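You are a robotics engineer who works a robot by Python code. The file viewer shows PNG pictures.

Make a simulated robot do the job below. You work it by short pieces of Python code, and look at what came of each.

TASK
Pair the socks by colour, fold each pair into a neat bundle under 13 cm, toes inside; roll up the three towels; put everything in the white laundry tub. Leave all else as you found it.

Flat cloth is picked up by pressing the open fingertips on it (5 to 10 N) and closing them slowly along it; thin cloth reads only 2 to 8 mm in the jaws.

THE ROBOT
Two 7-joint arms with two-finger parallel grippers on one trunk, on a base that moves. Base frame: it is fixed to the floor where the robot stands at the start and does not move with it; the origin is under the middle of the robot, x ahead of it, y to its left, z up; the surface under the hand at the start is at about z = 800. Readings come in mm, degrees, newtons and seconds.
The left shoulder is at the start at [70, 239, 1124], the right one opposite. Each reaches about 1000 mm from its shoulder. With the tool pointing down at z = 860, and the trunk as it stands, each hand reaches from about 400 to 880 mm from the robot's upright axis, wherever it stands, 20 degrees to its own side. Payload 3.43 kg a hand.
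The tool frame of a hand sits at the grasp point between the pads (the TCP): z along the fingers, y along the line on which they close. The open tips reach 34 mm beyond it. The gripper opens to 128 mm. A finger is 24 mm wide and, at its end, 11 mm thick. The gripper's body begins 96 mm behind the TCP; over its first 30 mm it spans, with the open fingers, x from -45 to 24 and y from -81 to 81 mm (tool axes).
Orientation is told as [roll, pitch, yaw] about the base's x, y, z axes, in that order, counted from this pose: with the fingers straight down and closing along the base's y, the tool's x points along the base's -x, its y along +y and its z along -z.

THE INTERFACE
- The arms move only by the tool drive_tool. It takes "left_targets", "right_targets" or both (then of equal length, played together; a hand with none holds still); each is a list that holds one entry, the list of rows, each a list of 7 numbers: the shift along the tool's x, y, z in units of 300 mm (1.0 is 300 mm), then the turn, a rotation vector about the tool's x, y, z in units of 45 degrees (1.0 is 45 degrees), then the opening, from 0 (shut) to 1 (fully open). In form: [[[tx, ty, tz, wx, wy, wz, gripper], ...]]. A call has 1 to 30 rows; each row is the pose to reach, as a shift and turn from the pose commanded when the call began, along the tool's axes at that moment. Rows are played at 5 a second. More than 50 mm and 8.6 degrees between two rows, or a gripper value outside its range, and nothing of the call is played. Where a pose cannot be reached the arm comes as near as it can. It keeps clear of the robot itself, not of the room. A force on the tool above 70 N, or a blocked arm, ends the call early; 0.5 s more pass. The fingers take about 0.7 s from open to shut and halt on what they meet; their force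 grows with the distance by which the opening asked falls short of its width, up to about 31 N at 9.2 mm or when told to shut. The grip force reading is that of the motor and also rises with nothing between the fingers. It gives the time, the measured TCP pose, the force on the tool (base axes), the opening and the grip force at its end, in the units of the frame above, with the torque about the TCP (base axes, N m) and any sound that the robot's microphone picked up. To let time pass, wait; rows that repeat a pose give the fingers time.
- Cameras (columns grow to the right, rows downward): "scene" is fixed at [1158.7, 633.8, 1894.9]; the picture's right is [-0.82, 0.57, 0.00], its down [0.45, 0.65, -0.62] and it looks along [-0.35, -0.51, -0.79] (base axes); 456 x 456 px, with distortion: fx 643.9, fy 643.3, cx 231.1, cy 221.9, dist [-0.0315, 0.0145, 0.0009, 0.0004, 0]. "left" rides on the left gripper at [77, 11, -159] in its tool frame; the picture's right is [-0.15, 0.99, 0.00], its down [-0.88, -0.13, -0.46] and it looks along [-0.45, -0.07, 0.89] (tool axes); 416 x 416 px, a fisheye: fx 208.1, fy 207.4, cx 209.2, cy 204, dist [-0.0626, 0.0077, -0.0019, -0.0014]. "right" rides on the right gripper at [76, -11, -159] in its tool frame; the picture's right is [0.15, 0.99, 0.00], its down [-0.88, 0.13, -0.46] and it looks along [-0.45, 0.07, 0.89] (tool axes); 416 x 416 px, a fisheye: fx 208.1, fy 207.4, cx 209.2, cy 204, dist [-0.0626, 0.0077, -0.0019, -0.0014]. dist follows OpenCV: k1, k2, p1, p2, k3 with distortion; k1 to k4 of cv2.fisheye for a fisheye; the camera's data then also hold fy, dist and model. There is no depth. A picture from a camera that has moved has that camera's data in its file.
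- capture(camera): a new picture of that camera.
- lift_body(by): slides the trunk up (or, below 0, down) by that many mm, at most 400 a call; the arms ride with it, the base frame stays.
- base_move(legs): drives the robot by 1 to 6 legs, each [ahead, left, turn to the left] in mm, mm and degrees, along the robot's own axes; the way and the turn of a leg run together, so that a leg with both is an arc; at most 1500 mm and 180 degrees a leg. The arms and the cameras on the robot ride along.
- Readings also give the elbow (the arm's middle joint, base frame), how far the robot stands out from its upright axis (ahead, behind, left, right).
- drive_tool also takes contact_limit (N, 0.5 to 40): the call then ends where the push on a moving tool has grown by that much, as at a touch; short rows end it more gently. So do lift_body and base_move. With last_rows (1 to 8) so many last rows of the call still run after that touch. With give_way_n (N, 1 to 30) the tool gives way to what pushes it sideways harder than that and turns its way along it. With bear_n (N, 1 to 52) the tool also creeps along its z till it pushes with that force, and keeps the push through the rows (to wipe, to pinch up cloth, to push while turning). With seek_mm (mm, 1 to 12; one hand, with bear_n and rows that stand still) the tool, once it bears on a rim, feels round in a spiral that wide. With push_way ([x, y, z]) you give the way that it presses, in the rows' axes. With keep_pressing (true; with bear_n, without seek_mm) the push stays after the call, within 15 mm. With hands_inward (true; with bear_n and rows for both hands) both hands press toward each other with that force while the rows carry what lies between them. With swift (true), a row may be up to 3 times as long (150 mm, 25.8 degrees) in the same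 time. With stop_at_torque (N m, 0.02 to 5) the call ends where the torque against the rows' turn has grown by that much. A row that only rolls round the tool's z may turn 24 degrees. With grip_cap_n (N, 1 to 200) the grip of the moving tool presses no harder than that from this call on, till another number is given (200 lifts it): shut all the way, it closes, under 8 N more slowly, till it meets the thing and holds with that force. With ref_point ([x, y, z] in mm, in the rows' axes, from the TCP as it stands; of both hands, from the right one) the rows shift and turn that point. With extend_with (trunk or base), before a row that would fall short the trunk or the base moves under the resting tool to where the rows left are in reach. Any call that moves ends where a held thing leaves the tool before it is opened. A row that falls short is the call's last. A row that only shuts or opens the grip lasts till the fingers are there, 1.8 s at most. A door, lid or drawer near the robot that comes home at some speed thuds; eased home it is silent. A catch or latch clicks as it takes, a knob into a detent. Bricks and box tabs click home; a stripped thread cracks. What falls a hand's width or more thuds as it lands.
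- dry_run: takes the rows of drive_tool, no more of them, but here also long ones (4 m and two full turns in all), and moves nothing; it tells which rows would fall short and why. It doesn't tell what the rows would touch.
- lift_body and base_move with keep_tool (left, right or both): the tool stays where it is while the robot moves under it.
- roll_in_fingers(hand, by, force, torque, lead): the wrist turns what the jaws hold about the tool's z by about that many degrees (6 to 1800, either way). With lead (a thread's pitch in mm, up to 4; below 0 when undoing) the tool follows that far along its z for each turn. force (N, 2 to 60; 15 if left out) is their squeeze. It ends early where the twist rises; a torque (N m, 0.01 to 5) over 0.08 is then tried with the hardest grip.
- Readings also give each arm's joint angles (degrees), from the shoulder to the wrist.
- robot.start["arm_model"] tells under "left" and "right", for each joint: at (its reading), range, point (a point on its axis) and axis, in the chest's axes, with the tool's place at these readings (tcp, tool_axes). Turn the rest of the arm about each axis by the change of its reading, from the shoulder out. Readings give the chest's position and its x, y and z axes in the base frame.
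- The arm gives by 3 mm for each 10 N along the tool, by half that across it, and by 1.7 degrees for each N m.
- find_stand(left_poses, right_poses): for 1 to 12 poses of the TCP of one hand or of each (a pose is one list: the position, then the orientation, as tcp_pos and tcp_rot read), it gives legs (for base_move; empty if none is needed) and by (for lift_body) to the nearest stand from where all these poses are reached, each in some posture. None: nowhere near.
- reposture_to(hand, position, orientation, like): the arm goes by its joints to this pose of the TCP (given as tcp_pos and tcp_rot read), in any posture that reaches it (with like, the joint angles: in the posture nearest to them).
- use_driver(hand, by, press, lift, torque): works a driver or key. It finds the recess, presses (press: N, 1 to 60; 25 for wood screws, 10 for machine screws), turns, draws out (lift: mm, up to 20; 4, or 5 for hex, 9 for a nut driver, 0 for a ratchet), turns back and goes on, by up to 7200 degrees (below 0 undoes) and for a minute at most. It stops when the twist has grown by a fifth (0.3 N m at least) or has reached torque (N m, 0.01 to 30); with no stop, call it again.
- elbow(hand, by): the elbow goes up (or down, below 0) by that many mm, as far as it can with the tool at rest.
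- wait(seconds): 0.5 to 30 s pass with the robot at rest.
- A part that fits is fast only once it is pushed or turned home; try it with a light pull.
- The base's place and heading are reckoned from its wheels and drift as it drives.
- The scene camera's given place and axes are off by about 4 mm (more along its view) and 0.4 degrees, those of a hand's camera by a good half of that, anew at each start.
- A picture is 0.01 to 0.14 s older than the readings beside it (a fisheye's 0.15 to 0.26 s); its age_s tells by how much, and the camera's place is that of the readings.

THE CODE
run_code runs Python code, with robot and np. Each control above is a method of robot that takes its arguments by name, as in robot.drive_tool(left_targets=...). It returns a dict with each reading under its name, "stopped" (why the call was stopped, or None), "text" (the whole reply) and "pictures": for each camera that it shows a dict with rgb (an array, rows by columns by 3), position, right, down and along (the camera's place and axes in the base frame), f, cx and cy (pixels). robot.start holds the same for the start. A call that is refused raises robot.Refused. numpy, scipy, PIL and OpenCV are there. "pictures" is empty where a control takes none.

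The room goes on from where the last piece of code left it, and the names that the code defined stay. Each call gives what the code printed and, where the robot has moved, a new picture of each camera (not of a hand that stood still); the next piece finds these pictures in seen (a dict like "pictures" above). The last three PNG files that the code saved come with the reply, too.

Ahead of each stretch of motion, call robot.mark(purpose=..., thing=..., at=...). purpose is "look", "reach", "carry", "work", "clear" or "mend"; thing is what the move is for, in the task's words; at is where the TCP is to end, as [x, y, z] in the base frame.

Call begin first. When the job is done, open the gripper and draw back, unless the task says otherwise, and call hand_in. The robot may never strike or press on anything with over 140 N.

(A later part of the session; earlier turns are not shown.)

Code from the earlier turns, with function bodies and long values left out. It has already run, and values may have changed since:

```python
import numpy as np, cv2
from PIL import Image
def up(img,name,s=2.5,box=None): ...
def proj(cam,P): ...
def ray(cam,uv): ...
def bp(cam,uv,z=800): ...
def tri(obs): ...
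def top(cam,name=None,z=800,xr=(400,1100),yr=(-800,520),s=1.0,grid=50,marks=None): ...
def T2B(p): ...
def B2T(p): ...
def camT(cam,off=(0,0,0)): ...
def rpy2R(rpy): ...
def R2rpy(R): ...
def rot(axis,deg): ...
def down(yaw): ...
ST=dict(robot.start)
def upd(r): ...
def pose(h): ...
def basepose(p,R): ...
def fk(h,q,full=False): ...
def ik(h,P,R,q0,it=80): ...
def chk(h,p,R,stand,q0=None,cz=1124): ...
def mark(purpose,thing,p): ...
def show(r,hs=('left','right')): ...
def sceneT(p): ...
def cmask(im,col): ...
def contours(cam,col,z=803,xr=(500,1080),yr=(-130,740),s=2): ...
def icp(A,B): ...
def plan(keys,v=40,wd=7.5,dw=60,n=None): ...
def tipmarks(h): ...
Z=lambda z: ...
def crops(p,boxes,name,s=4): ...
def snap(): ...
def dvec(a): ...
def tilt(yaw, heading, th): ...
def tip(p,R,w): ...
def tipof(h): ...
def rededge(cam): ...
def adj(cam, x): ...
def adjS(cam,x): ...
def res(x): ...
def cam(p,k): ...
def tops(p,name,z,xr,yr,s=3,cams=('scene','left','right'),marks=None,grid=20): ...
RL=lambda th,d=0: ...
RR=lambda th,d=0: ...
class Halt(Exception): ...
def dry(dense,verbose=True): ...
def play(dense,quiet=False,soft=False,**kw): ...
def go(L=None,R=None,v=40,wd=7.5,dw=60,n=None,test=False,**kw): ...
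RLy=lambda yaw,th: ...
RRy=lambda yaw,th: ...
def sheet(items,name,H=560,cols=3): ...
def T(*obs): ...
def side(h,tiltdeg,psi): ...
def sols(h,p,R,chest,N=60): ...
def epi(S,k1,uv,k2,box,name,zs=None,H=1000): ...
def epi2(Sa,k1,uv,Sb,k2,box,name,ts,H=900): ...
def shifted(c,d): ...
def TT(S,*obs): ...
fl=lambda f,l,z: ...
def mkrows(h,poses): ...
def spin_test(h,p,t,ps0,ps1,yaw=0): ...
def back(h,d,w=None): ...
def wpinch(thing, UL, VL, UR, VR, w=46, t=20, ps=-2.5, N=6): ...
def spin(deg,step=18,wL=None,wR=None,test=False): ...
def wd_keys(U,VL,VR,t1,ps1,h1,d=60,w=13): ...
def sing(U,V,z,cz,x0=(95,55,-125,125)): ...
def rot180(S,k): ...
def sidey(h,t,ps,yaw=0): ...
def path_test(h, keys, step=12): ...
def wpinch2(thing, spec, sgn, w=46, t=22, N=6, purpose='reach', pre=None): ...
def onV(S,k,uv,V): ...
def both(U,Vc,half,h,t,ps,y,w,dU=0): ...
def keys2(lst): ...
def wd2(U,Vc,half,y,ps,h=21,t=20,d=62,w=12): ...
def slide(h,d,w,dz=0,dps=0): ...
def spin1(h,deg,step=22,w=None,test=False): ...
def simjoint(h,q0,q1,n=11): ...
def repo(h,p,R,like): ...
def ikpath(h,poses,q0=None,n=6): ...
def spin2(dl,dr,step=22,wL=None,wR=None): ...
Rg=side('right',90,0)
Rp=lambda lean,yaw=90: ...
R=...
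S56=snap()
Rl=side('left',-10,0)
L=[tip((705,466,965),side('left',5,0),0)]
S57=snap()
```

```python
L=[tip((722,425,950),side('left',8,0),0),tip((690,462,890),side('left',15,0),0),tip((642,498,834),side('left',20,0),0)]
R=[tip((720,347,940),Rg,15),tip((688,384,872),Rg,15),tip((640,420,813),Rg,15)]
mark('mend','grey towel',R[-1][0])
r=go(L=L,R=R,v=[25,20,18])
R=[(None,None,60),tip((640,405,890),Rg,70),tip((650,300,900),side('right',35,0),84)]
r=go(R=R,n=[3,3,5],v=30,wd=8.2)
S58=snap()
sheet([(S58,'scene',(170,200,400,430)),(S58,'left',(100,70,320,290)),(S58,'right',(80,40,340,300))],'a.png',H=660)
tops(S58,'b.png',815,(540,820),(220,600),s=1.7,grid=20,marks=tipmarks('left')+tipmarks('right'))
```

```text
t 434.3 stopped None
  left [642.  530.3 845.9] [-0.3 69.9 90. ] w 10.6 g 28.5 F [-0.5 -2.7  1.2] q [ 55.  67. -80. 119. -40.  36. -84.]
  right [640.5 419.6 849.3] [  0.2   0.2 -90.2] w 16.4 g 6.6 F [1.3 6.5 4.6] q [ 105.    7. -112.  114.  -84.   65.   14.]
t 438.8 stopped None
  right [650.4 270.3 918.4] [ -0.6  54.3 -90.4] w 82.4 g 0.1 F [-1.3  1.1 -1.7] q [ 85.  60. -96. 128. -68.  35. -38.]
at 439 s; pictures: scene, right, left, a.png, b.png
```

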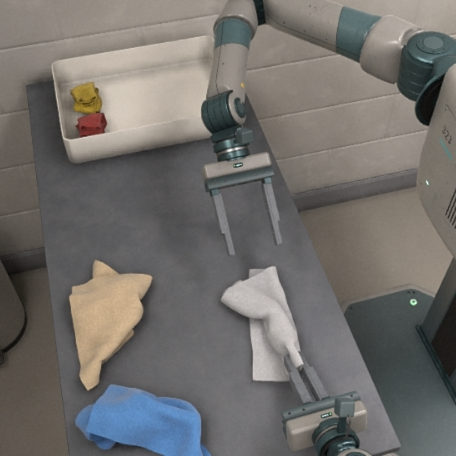

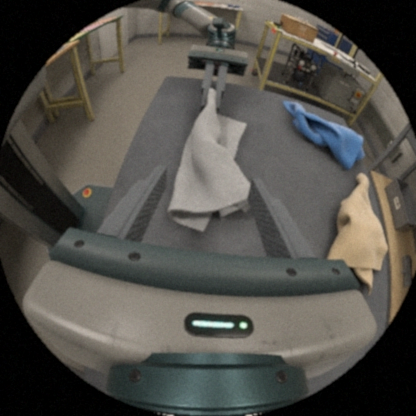

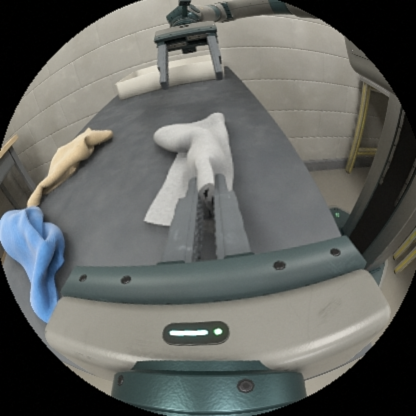

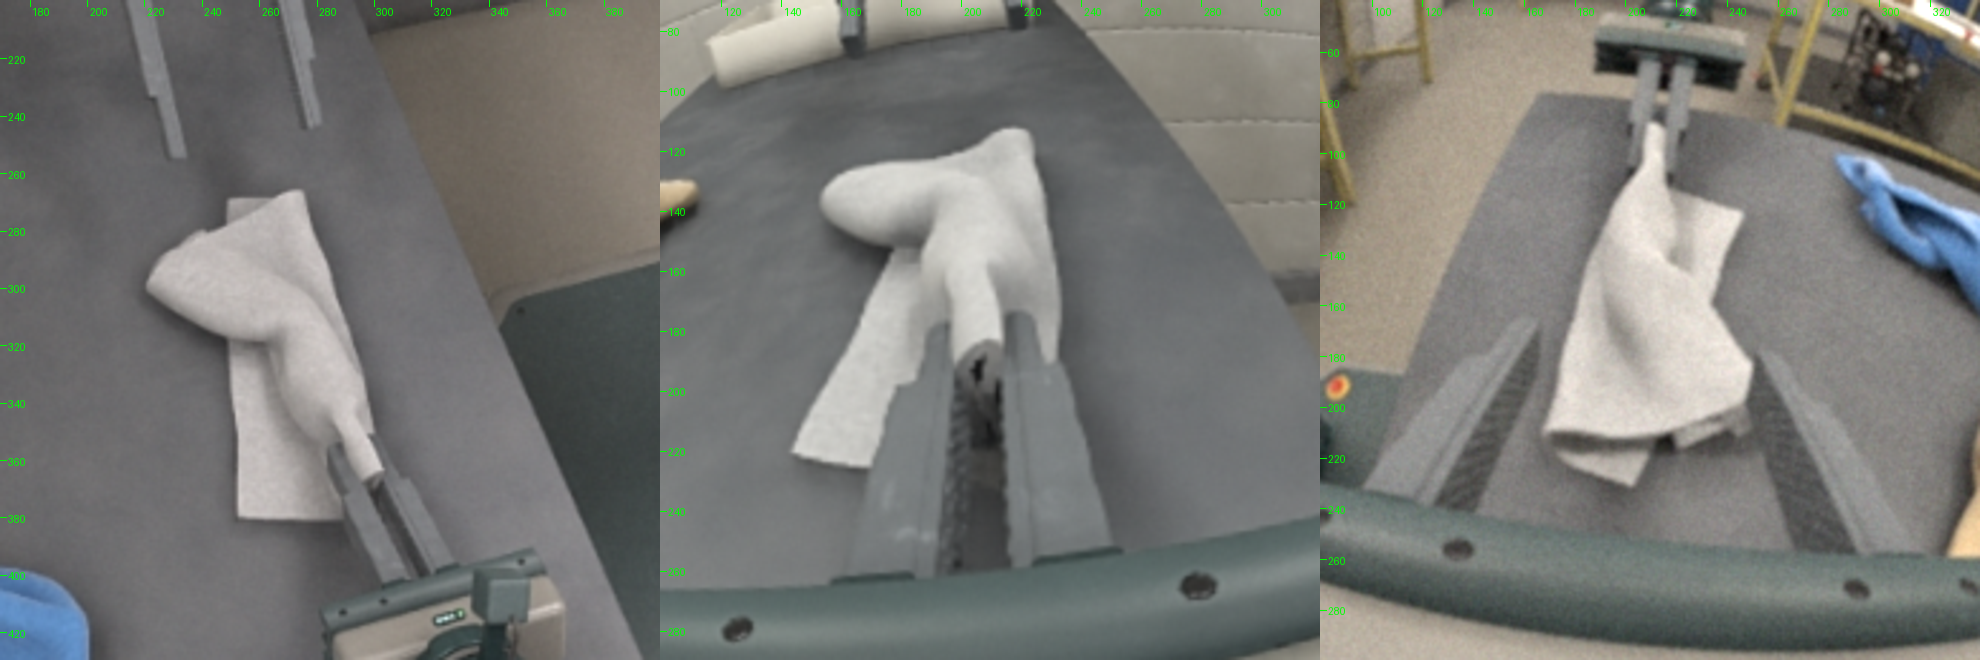

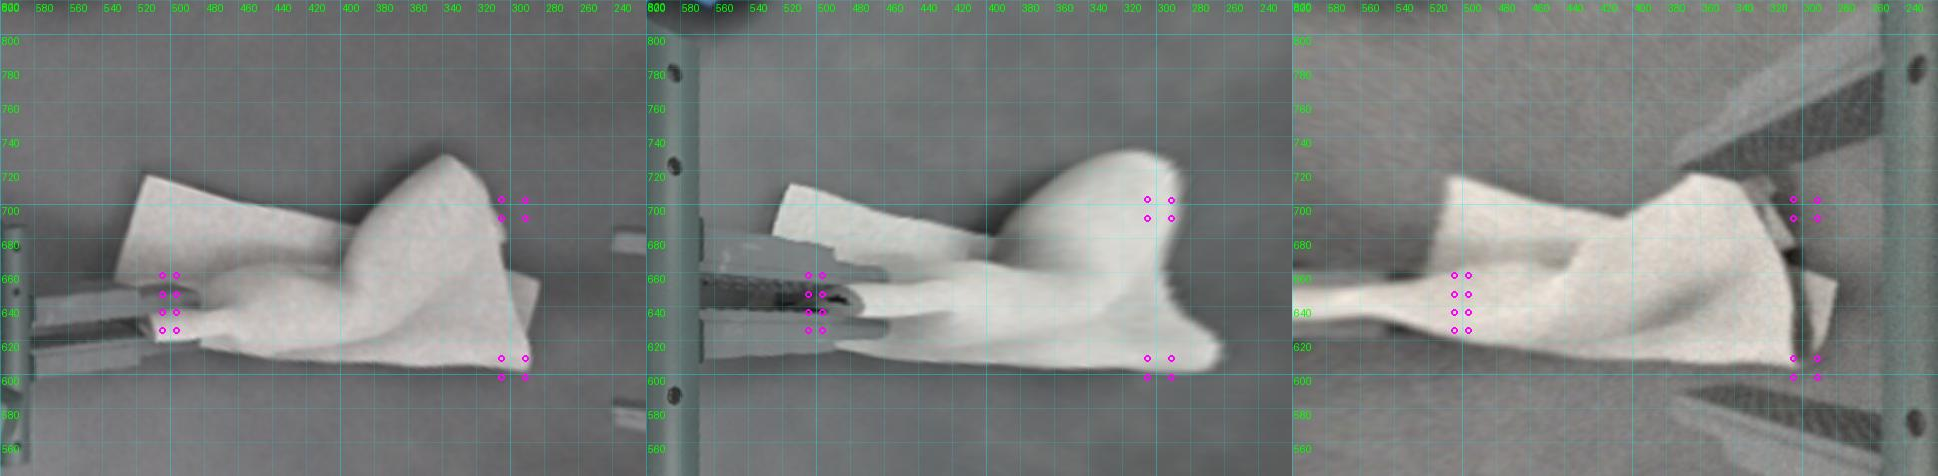

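```python
Rr=sidey('right',20,0,-30)
R=[tip((684,338,858),Rr,80),tip((680,346,820),Rr,80)]
mark('mend','grey towel',R[-1][0])
go(R=R,v=[25,14],wd=8,quiet=True)
r=go(R=[(None,None,22),(None,None,0),(None,None,0)],n=[4,1,1])
S59=snap()
L=[tip((650,490,865),side('left',14,0),0),tip((670,470,915),side('left',4,0),0)]
R=[tip((662,326,855),sidey('right',14,0,-12),0),tip((670,300,908),side('right',4,0),0)]
r=go(L=L,R=R,v=20)
print({k:np.round(B2T(ST[k])) for k in ST if 'elbow' in k})
S60=snap()
sheet([(S60,'scene',(170,180,400,410)),(S60,'left',(100,70,320,290)),(S60,'right',(100,70,320,290))],'a.png',H=660)
```

```text
t 448.3 stopped None
  right [695.3 318.3 833.2] [  0.1  70.3 -59.7] w 13.0 g 28.5 F [-1.1  1.2  3.6] q [ 65.  40. -83.  91. -38.  67. -91.]
t 450.9 stopped None
  left [670.6 504.1 917.3] [-0.8 85.9 88.9] w 10.6 g 28.4 F [-1.   3.9 -1.6] q [ 48.  63. -67. 116. -22.  40. -94.]
  right [669.7 266.5 909.3] [  2.4  85.6 -87.4] w 12.4 g 26.8 F [-2.1  2.  -2. ] q [ 50.  60. -70. 116. -24.  36. -93.]
{'left_elbow': array([432., 976., 982.]), 'right_elbow': array([ 450., -223.,  974.])}
at 451 s; pictures: scene, right, left, a.png
```

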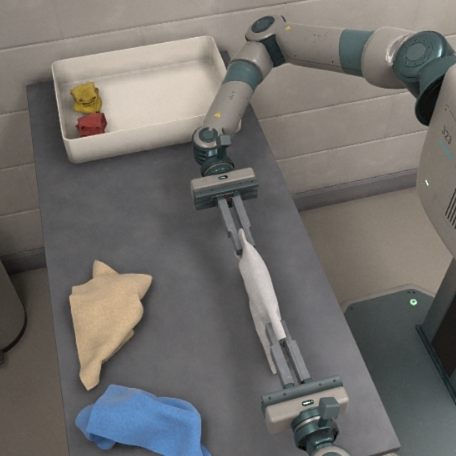

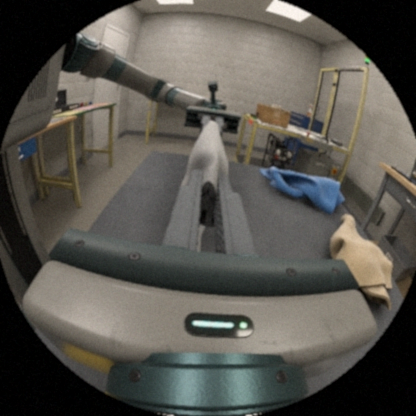

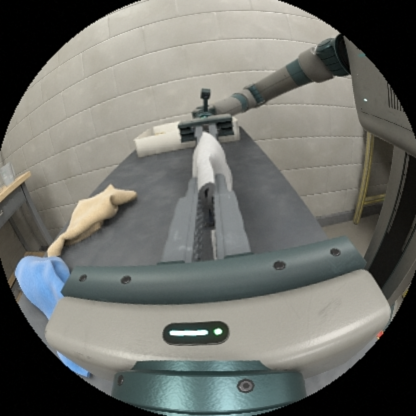

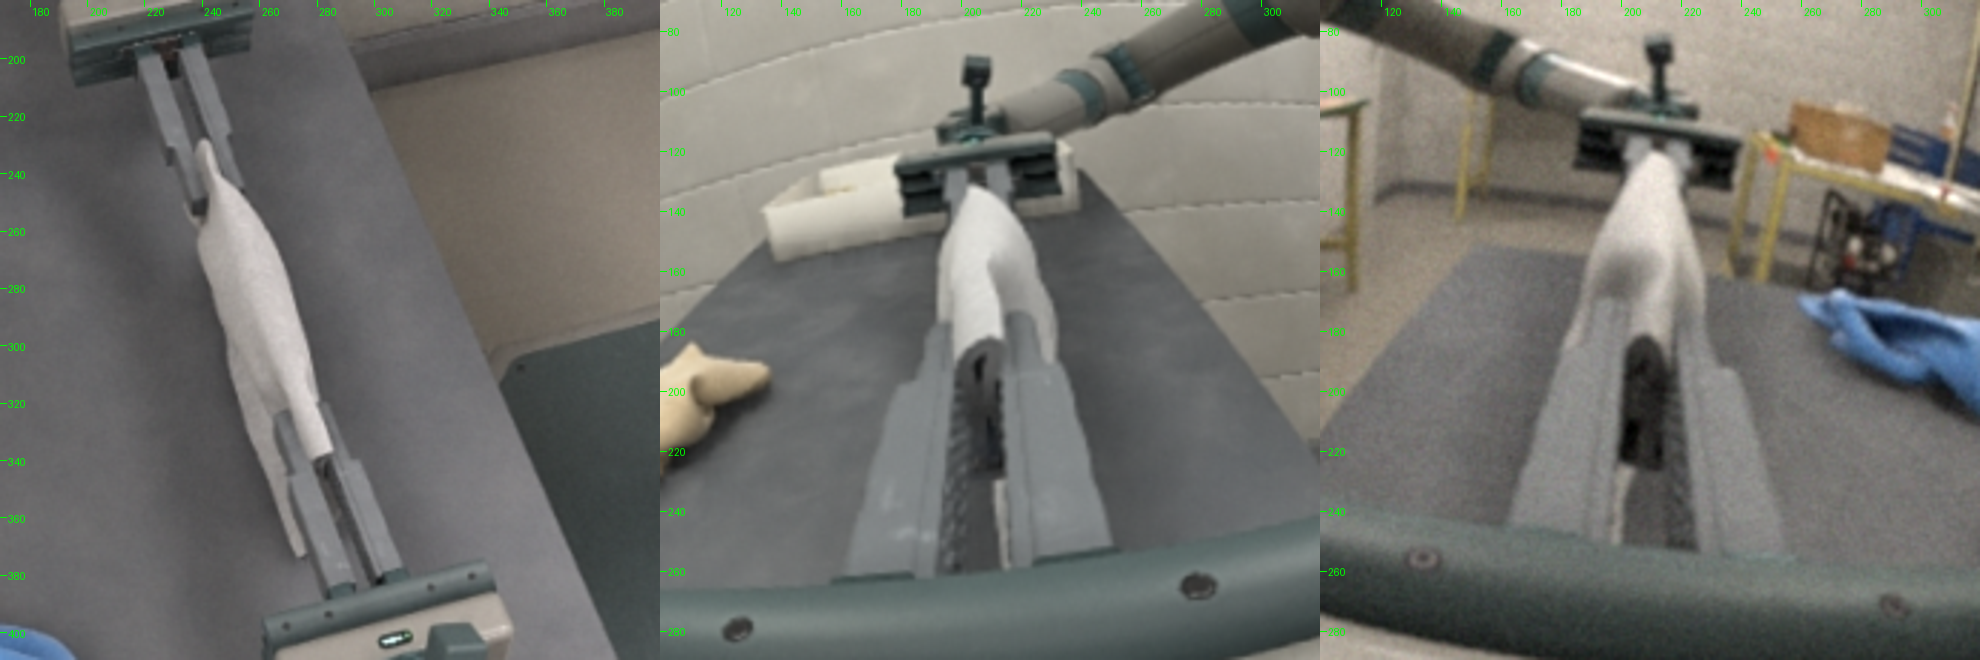

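```python
L=[tip((670,472,912),side('left',4,8),0)];R=[tip((670,298,912),side('right',4,8),0)]
mark('work','grey towel',L[0][0])
go(L=L,R=R,wd=8.3,quiet=True)
r=spin(182,step=18)
S61=snap()
I=np.hstack([rot180(S61,k)[130:380,70:340] for k in('left','right')])
Image.fromarray(I).resize((int(I.shape[1]*3.5),int(I.shape[0]*3.5)),Image.BICUBIC).save('a.png')
crops(S61,[('scene',(170,180,400,410))],'b.png',4)
```

```text
t 455.2 stopped None
  left [669.7 505.6 914.2] [-68.2 -79.2 -21.4] w 9.8 g 26.1 F [-1.5  0.4 -0.8] q [  86.   62. -117.  115.   14.   38.   60.]
  right [669.7 264.6 914.2] [ 69.2 -79.3  19.6] w 12.0 g 25.5 F [-1.4  4.  -2.9] q [  87.   59. -120.  117.   22.   34.   53.]
{'left_elbow': array([ 481.,  975., 1092.]), 'right_elbow': array([ 504., -220., 1096.])}
at 456 s; pictures: scene, right, left, a.png, b.png
```

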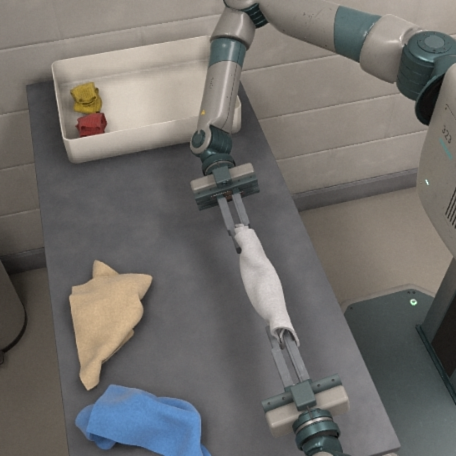

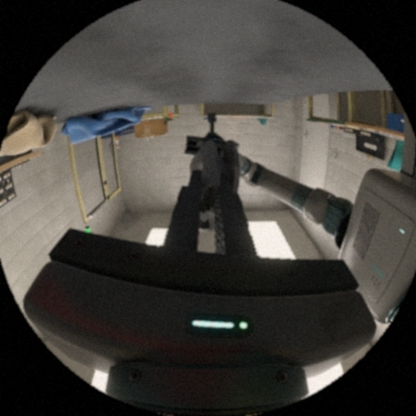

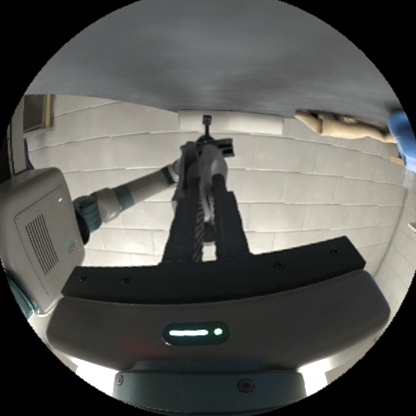

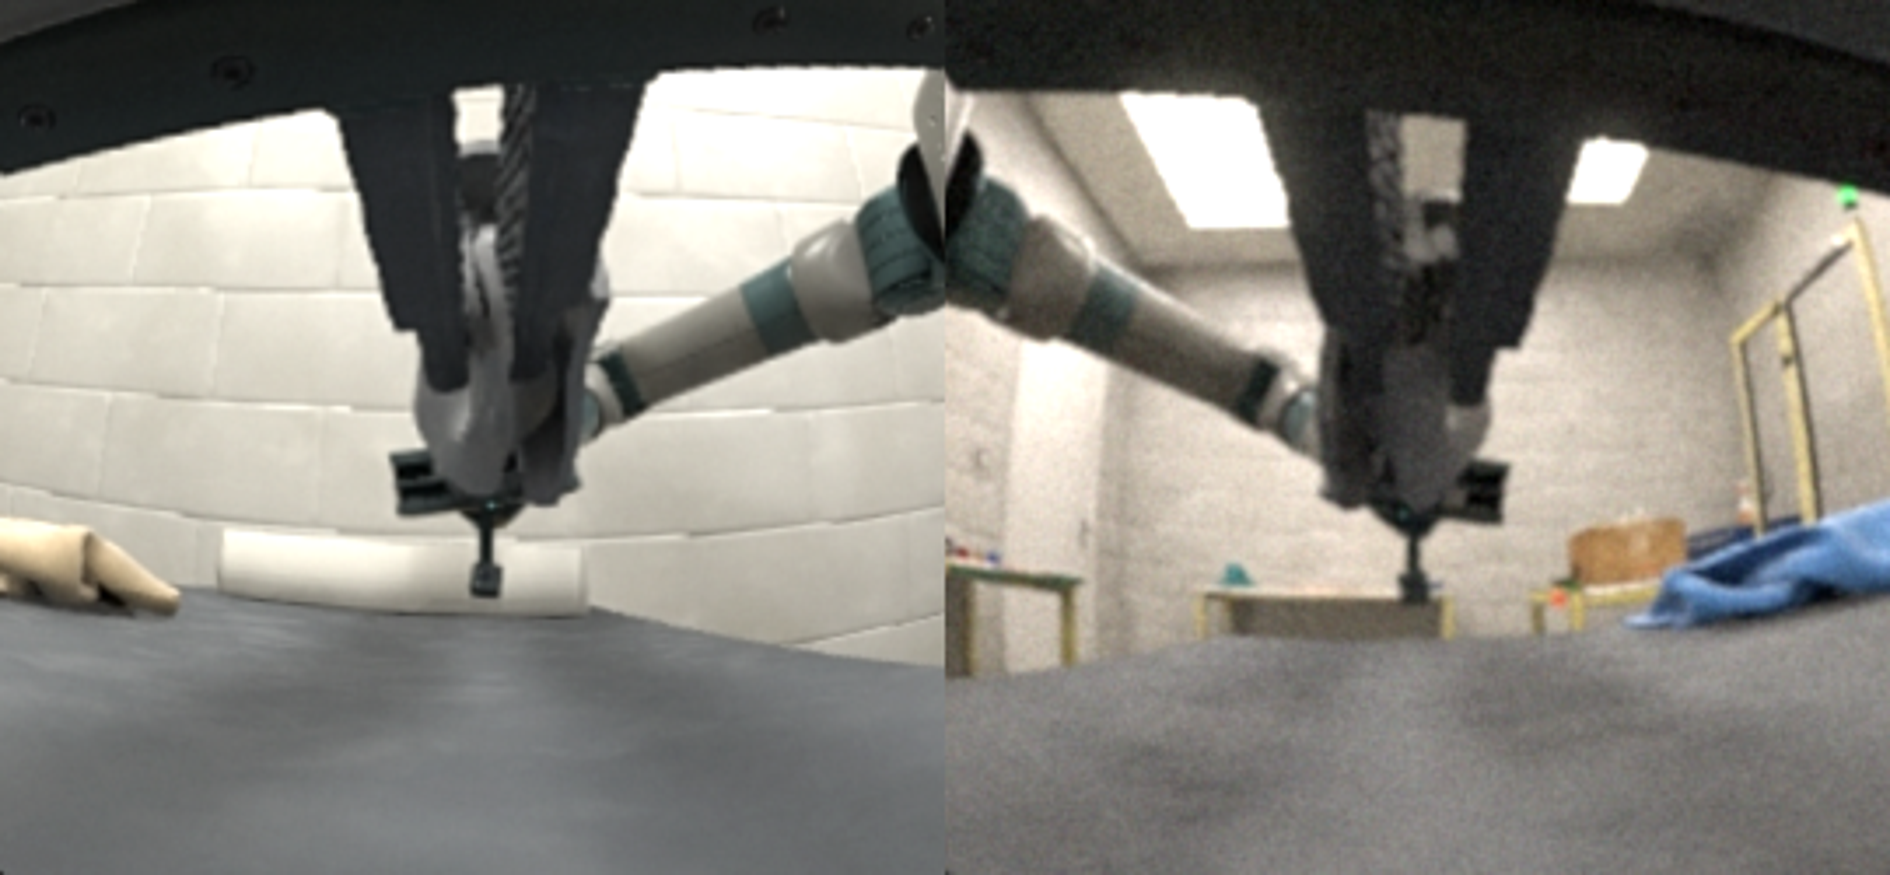

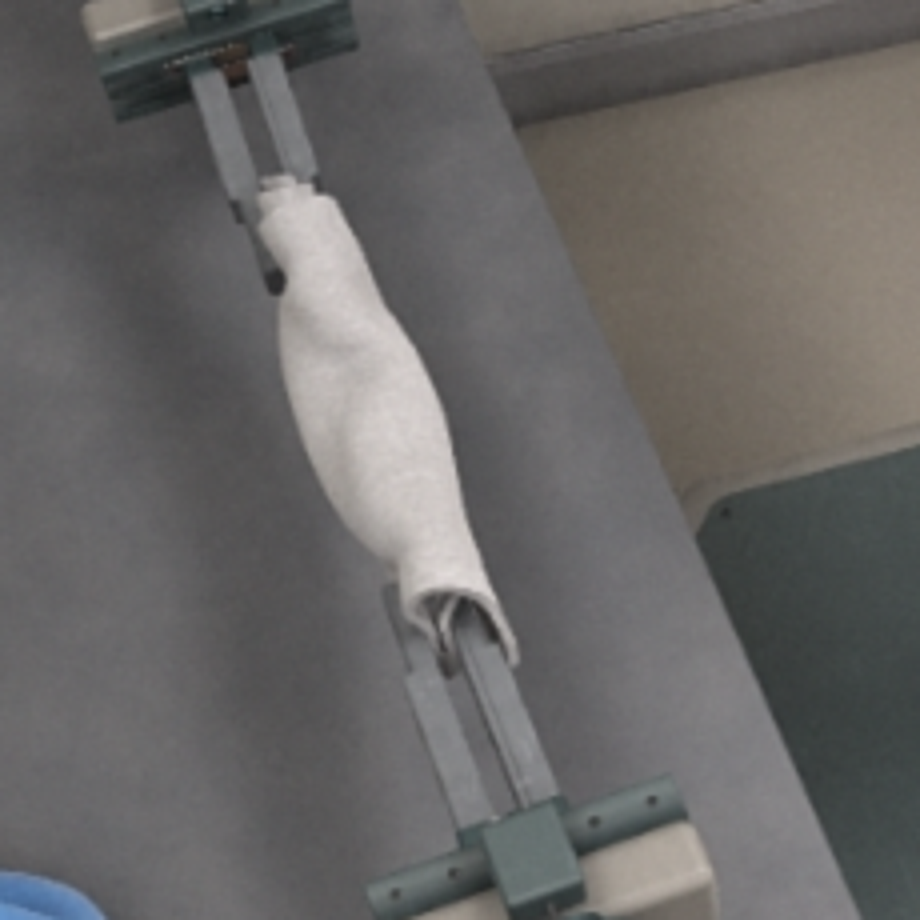

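```python
K=[both(668,385,86,80,15,225,0,0),both(665,385,84,48,25,250,0,0),both(662,385,82,25,29,258,0,0)]
mark('work','grey towel',K[-1][0][0])
r=go(**keys2(K),v=[25,18,14],wd=8.2,quiet=True)
R=[tip((662,303,828),side('right',29,258),25),tip((662,243,828),side('right',29,255),25)]
mark('clear','grey towel',R[-1][0])
r=go(R=R,n=[2,4],v=20)
S62=snap()
sheet([(S62,'scene',(170,190,400,420)),(S62,'left',(100,70,320,290)),(S62,'right',(100,70,320,290))],'a.png',H=660)
tops(S62,'b.png',820,(560,760),(200,560),s=2.5,grid=20,cams=('scene',),marks=tipmarks('left')+tipmarks('right'))
```

```text
t 460.9 stopped None
  right [662.5 212.6 844. ] [ 60.1 -13.1   7.5] w 24.8 g 0.0 F [-1.3  1.1 -1.6] q [ 108.   55. -144.  119.    5.   24.  133.]
at 461 s; pictures: scene, right, left, a.png, b.png
```

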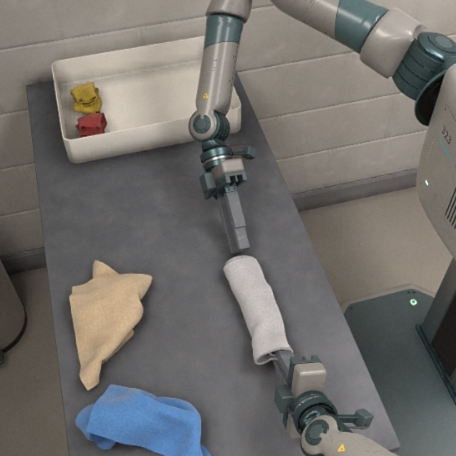

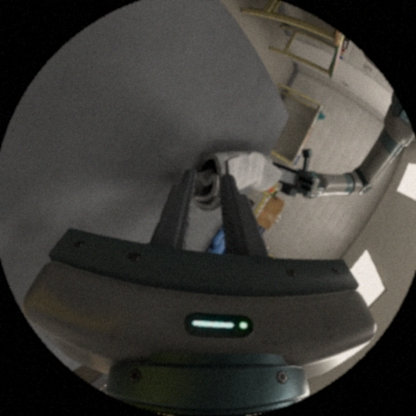

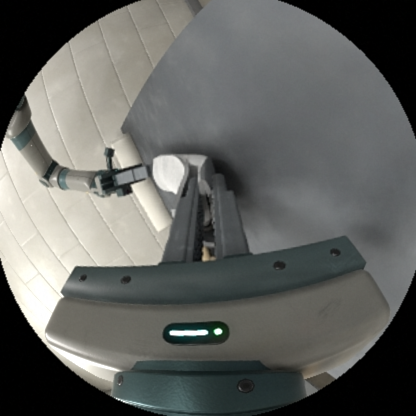

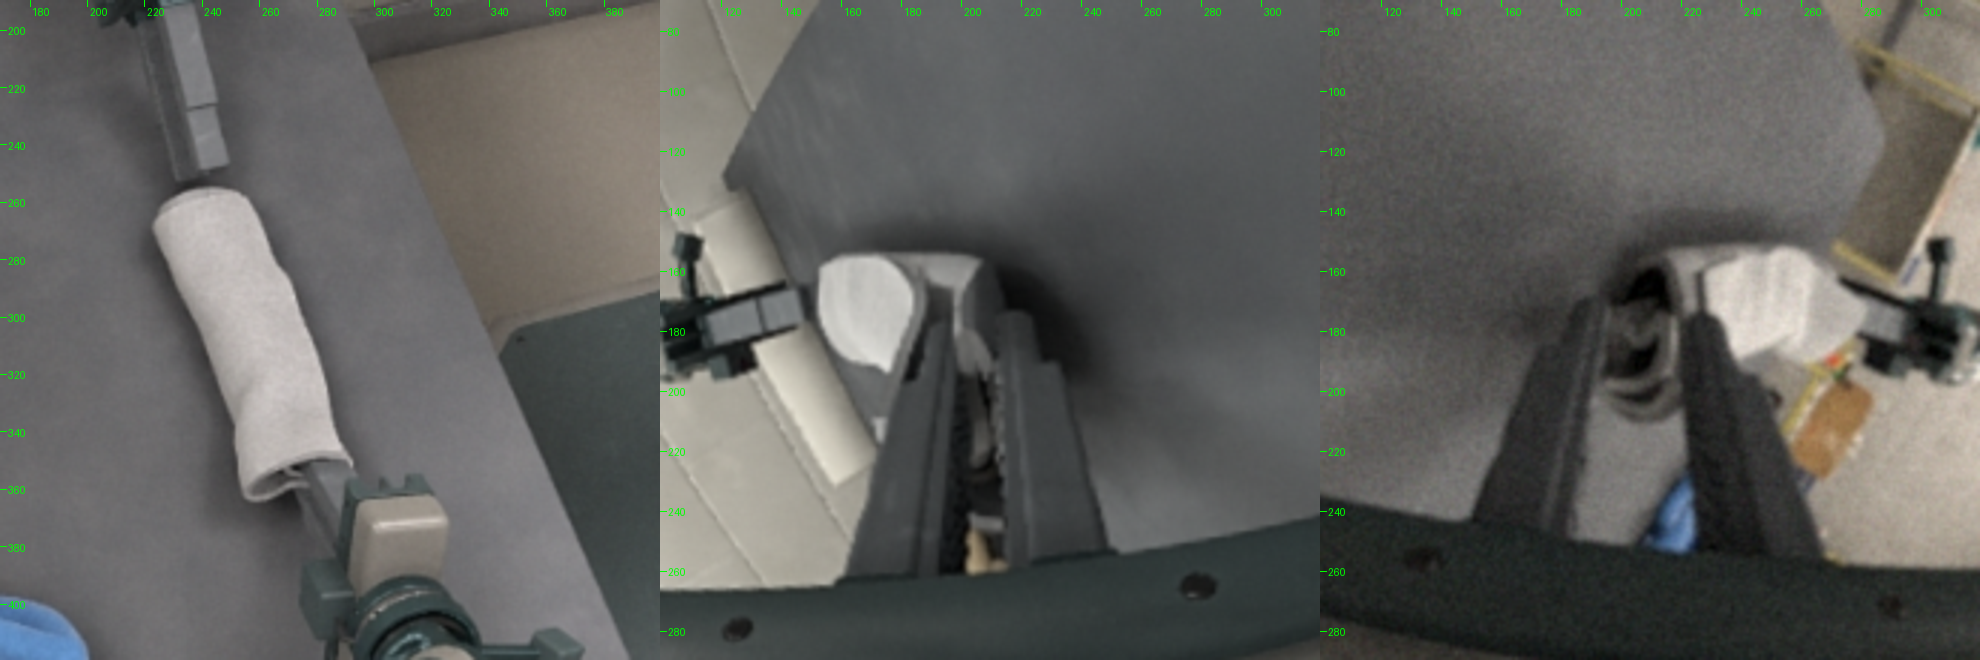

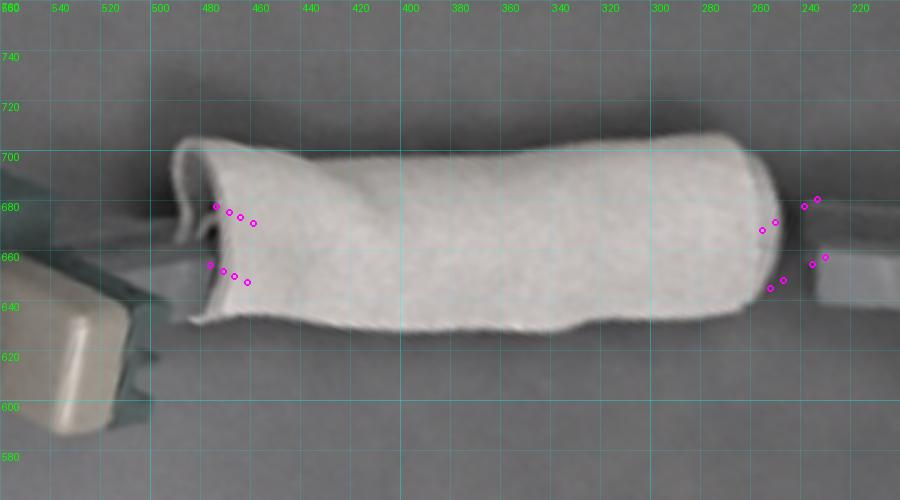

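```python
Rc=side('right',64,0)
mark('reach','grey towel',(666,378,841))
go(R=[tip((664,240,872),side('right',36,232),30)],wd=8.2,v=25,quiet=True)
spin1('right',-185,w=80)
R=[tip((666,372,880),Rc,92),tip((666,392,811),Rc,92)]
go(R=R,v=[30,18],wd=8.2,quiet=True)
r=go(R=[(None,None,34),(None,None,18),(None,None,18)],n=[4,1,1])
S63=snap()
L=[tip((662,467,828),side('left',29,258),24),tip((662,525,828),side('left',29,255),24)]
mark('clear','grey towel',L[-1][0])
r=go(L=L,n=[2,4],v=20)
S64=snap()
sheet([(S63,'right',(100,50,320,270)),(S64,'scene',(170,190,400,420)),(S64,'left',(100,70,320,290))],'a.png',H=660)
```

```text
t 464.9 stopped None
  right [664.  212.8 892. ] [ -44.8   33.4 -151. ] w 80.0 g 0.1 F [-0.8  1.3 -1.6] q [ 80.  66. -93. 124. -60.  40.  -6.]
{'left_elbow': array([ 533.,  936., 1168.]), 'right_elbow': array([ 461., -245., 1085.])}
t 471.9 stopped None
  right [666.2 377.  842.9] [ -0.2  26.2 -90. ] w 22.6 g 13.8 F [-1.4  1.5  1.5] q [  92.   30. -104.  122.  -96.   52.    3.]
t 474.3 stopped None
  left [662.3 554.8 845.3] [-59.9 -13.1  -7.5] w 23.6 g 0.1 F [-1.5  2.3  0.4] q [ 106.   60. -141.  118.   -6.   28.  142.]
at 474 s; pictures: scene, right, left, a.png
```

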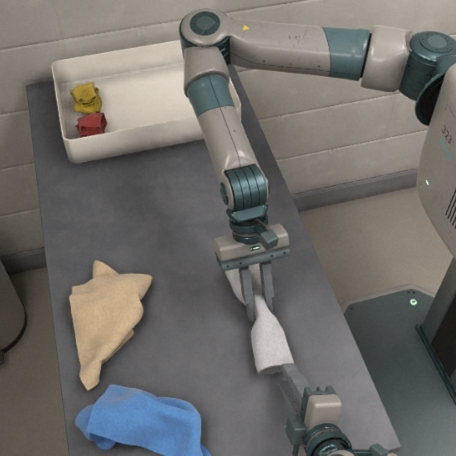

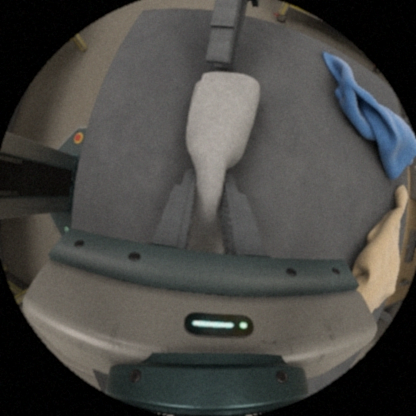

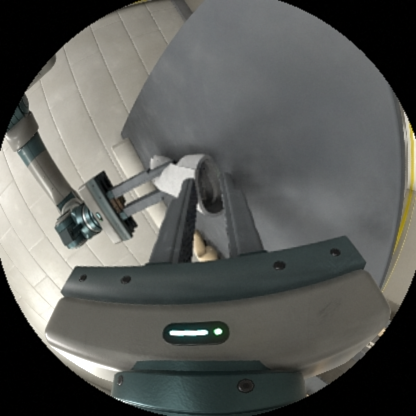

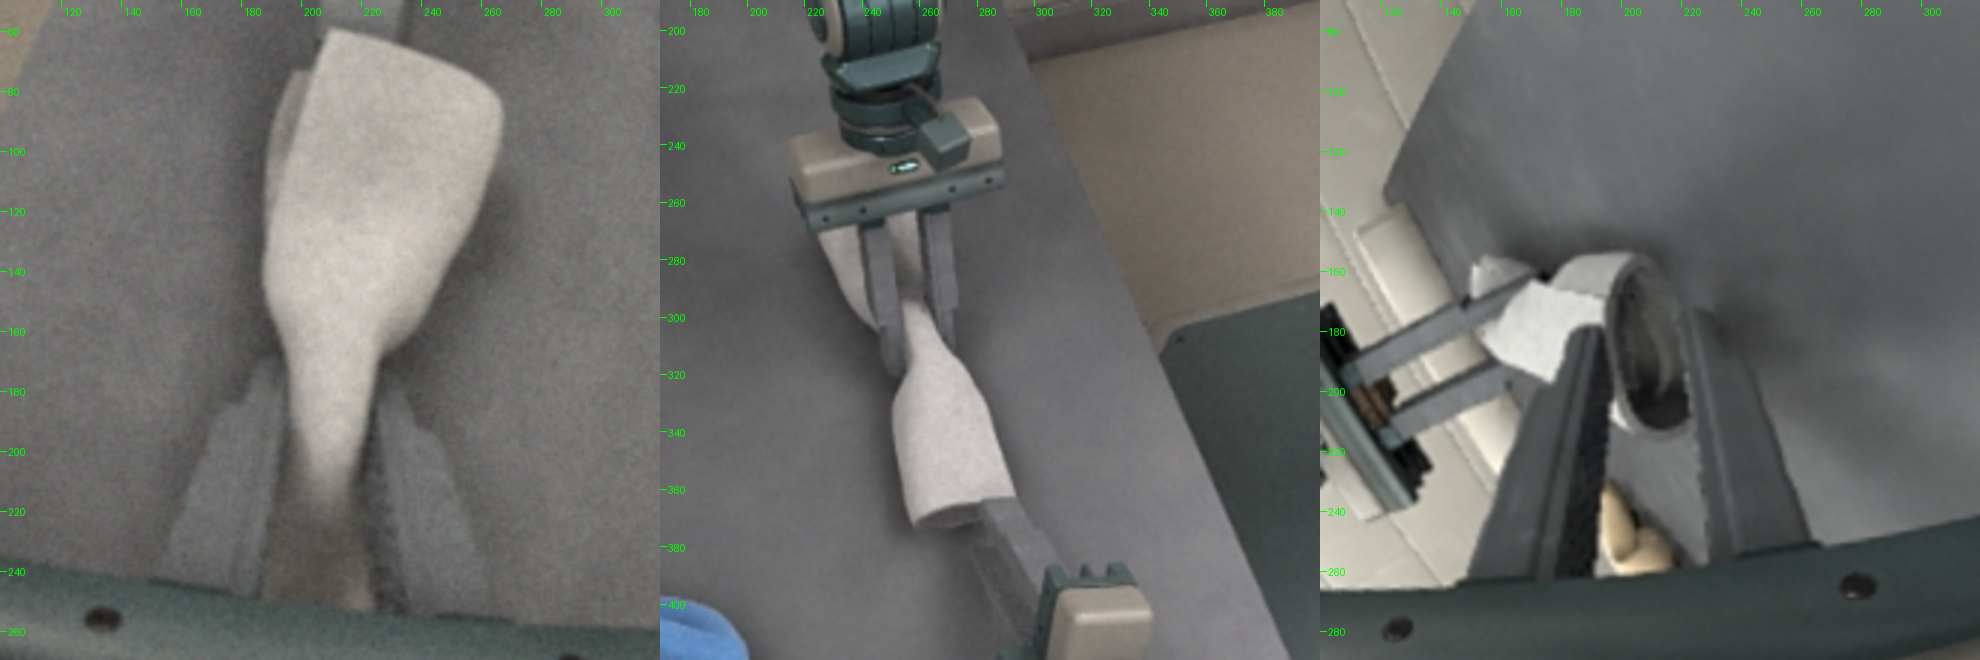

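```python
Rt=lambda yaw=-90,lean=8: rot('x',-lean)@rot('z',yaw)@Rc
R=[tip((668,388,850),Rc,18),tip((685,290,965),Rt(-12,0),18),tip((715,-80,990),Rt(-65,4),18),tip((727,-315,960),Rt(),18),tip((727,-345,890),Rt(),18),tip((727,-347,818),Rt(),18)]
L=[tip((664,548,845),side('left',28,245),26),tip((690,580,930),side('left',20,205),34),tip((725,600,1010),side('left',12,130),40),tip((740,600,1040),side('left',8,80),40),tip((740,600,1040),side('left',8,52),40),tip((740,600,1040),side('left',8,20),40)]
mark('carry','grey towel',R[-1][0])
r=go(L=L,R=R,v=[18,32,42,38,22,16],wd=8.2)
S65=snap()
sheet([(S65,'scene',(80,20,240,150)),(S65,'right',(60,30,360,330))],'a.png',H=900,cols=2)
```

```text
t 482.3 stopped None
  left [ 739.7  633.5 1044.6] [ 68.   68.7 159.5] w 39.6 g 0.0 F [-1.8  3.3 -0.8] q [ 71.  70. -72. 100. -16.  61. -64.]
  right [ 712.4 -342.8  849.5] [   9.3   25.7 -175.9] w 20.0 g 6.0 F [ 0.1 -0.3  1.2] q [  95.   92. -104.   96. -102.   56.    6.]
at 482 s; pictures: scene, right, left, a.png
```

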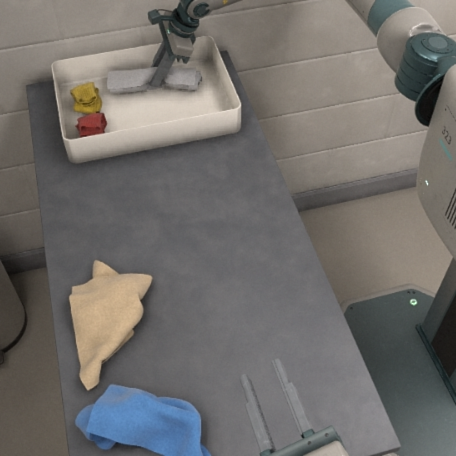

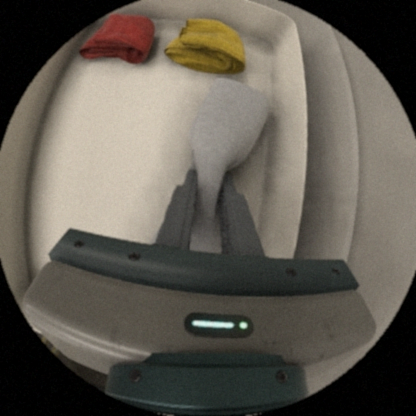

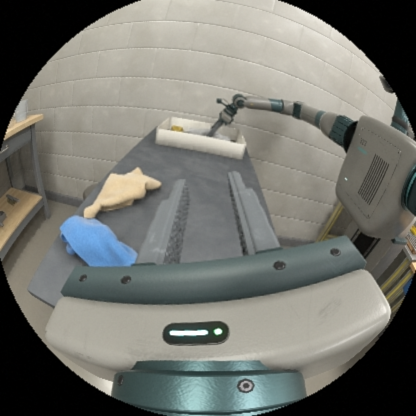

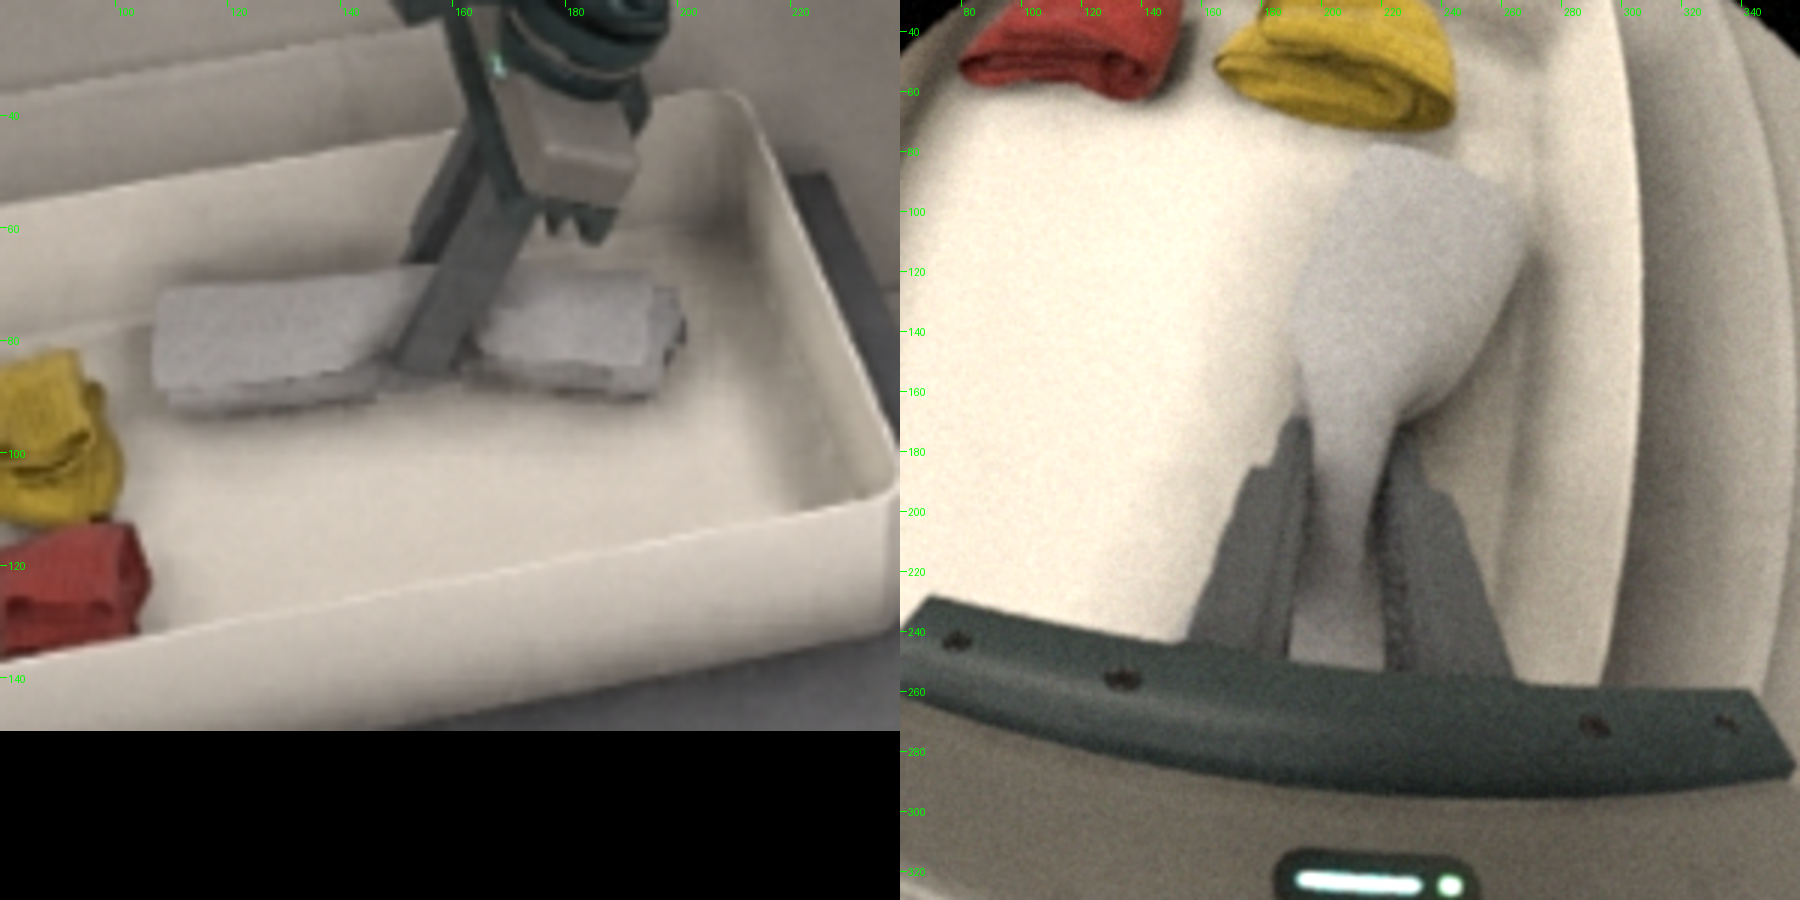

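```python
print({k:np.round(B2T(ST[k])) for k in ST if 'elbow' in k})
R=[tip((727,-346,819),Rt(),54),tip((700,-336,885),Rt(),54),tip((720,-270,975),Rt(-85,8),40)]
mark('clear','grey towel',R[-1][0])
go(R=R,n=[3,3,3],v=32,quiet=True)
S66=snap()
RA=tilt(0,180,8)
R=[tip((830,-40,985),rot('z',0)@side('right',80,0),44),tip((992,232,890),RA,44)]
mark('reach','beige towel',R[-1][0])
r=go(R=R,L=[tip((740,600,1040),side('left',8,0),40),(None,None,None)],v=40,wd=8.3)
S67=snap()
sheet([(S67,'scene',(70,30,230,150)),(S66,'right',(110,60,330,280)),(S67,'right',(90,40,330,280))],'a.png',H=660)
tops(S67,'b.png',806,(900,1060),(150,310),s=5,grid=20,cams=('scene','right'),marks=tipmarks('right'))
```

```text
{'left_elbow': array([ 426., 1002., 1073.]), 'right_elbow': array([ 273., -298., 1114.])}
t 490.8 stopped None
  left [ 740.2  635.4 1044.3] [-0.1 82.1 90. ] w 39.6 g 0.1 F [-1.5  3.6 -0.8] q [ 68.  70. -67. 100. -18.  62. -82.]
  right [987.3 232.5 923.7] [-0.1 -8.2  0.3] w 42.8 g 0.1 F [-0.2  1.2 -0.2] q [  94.   18.  -92.   59.  -92.   85. -139.]
at 491 s; pictures: scene, right, left, a.png, b.png
```

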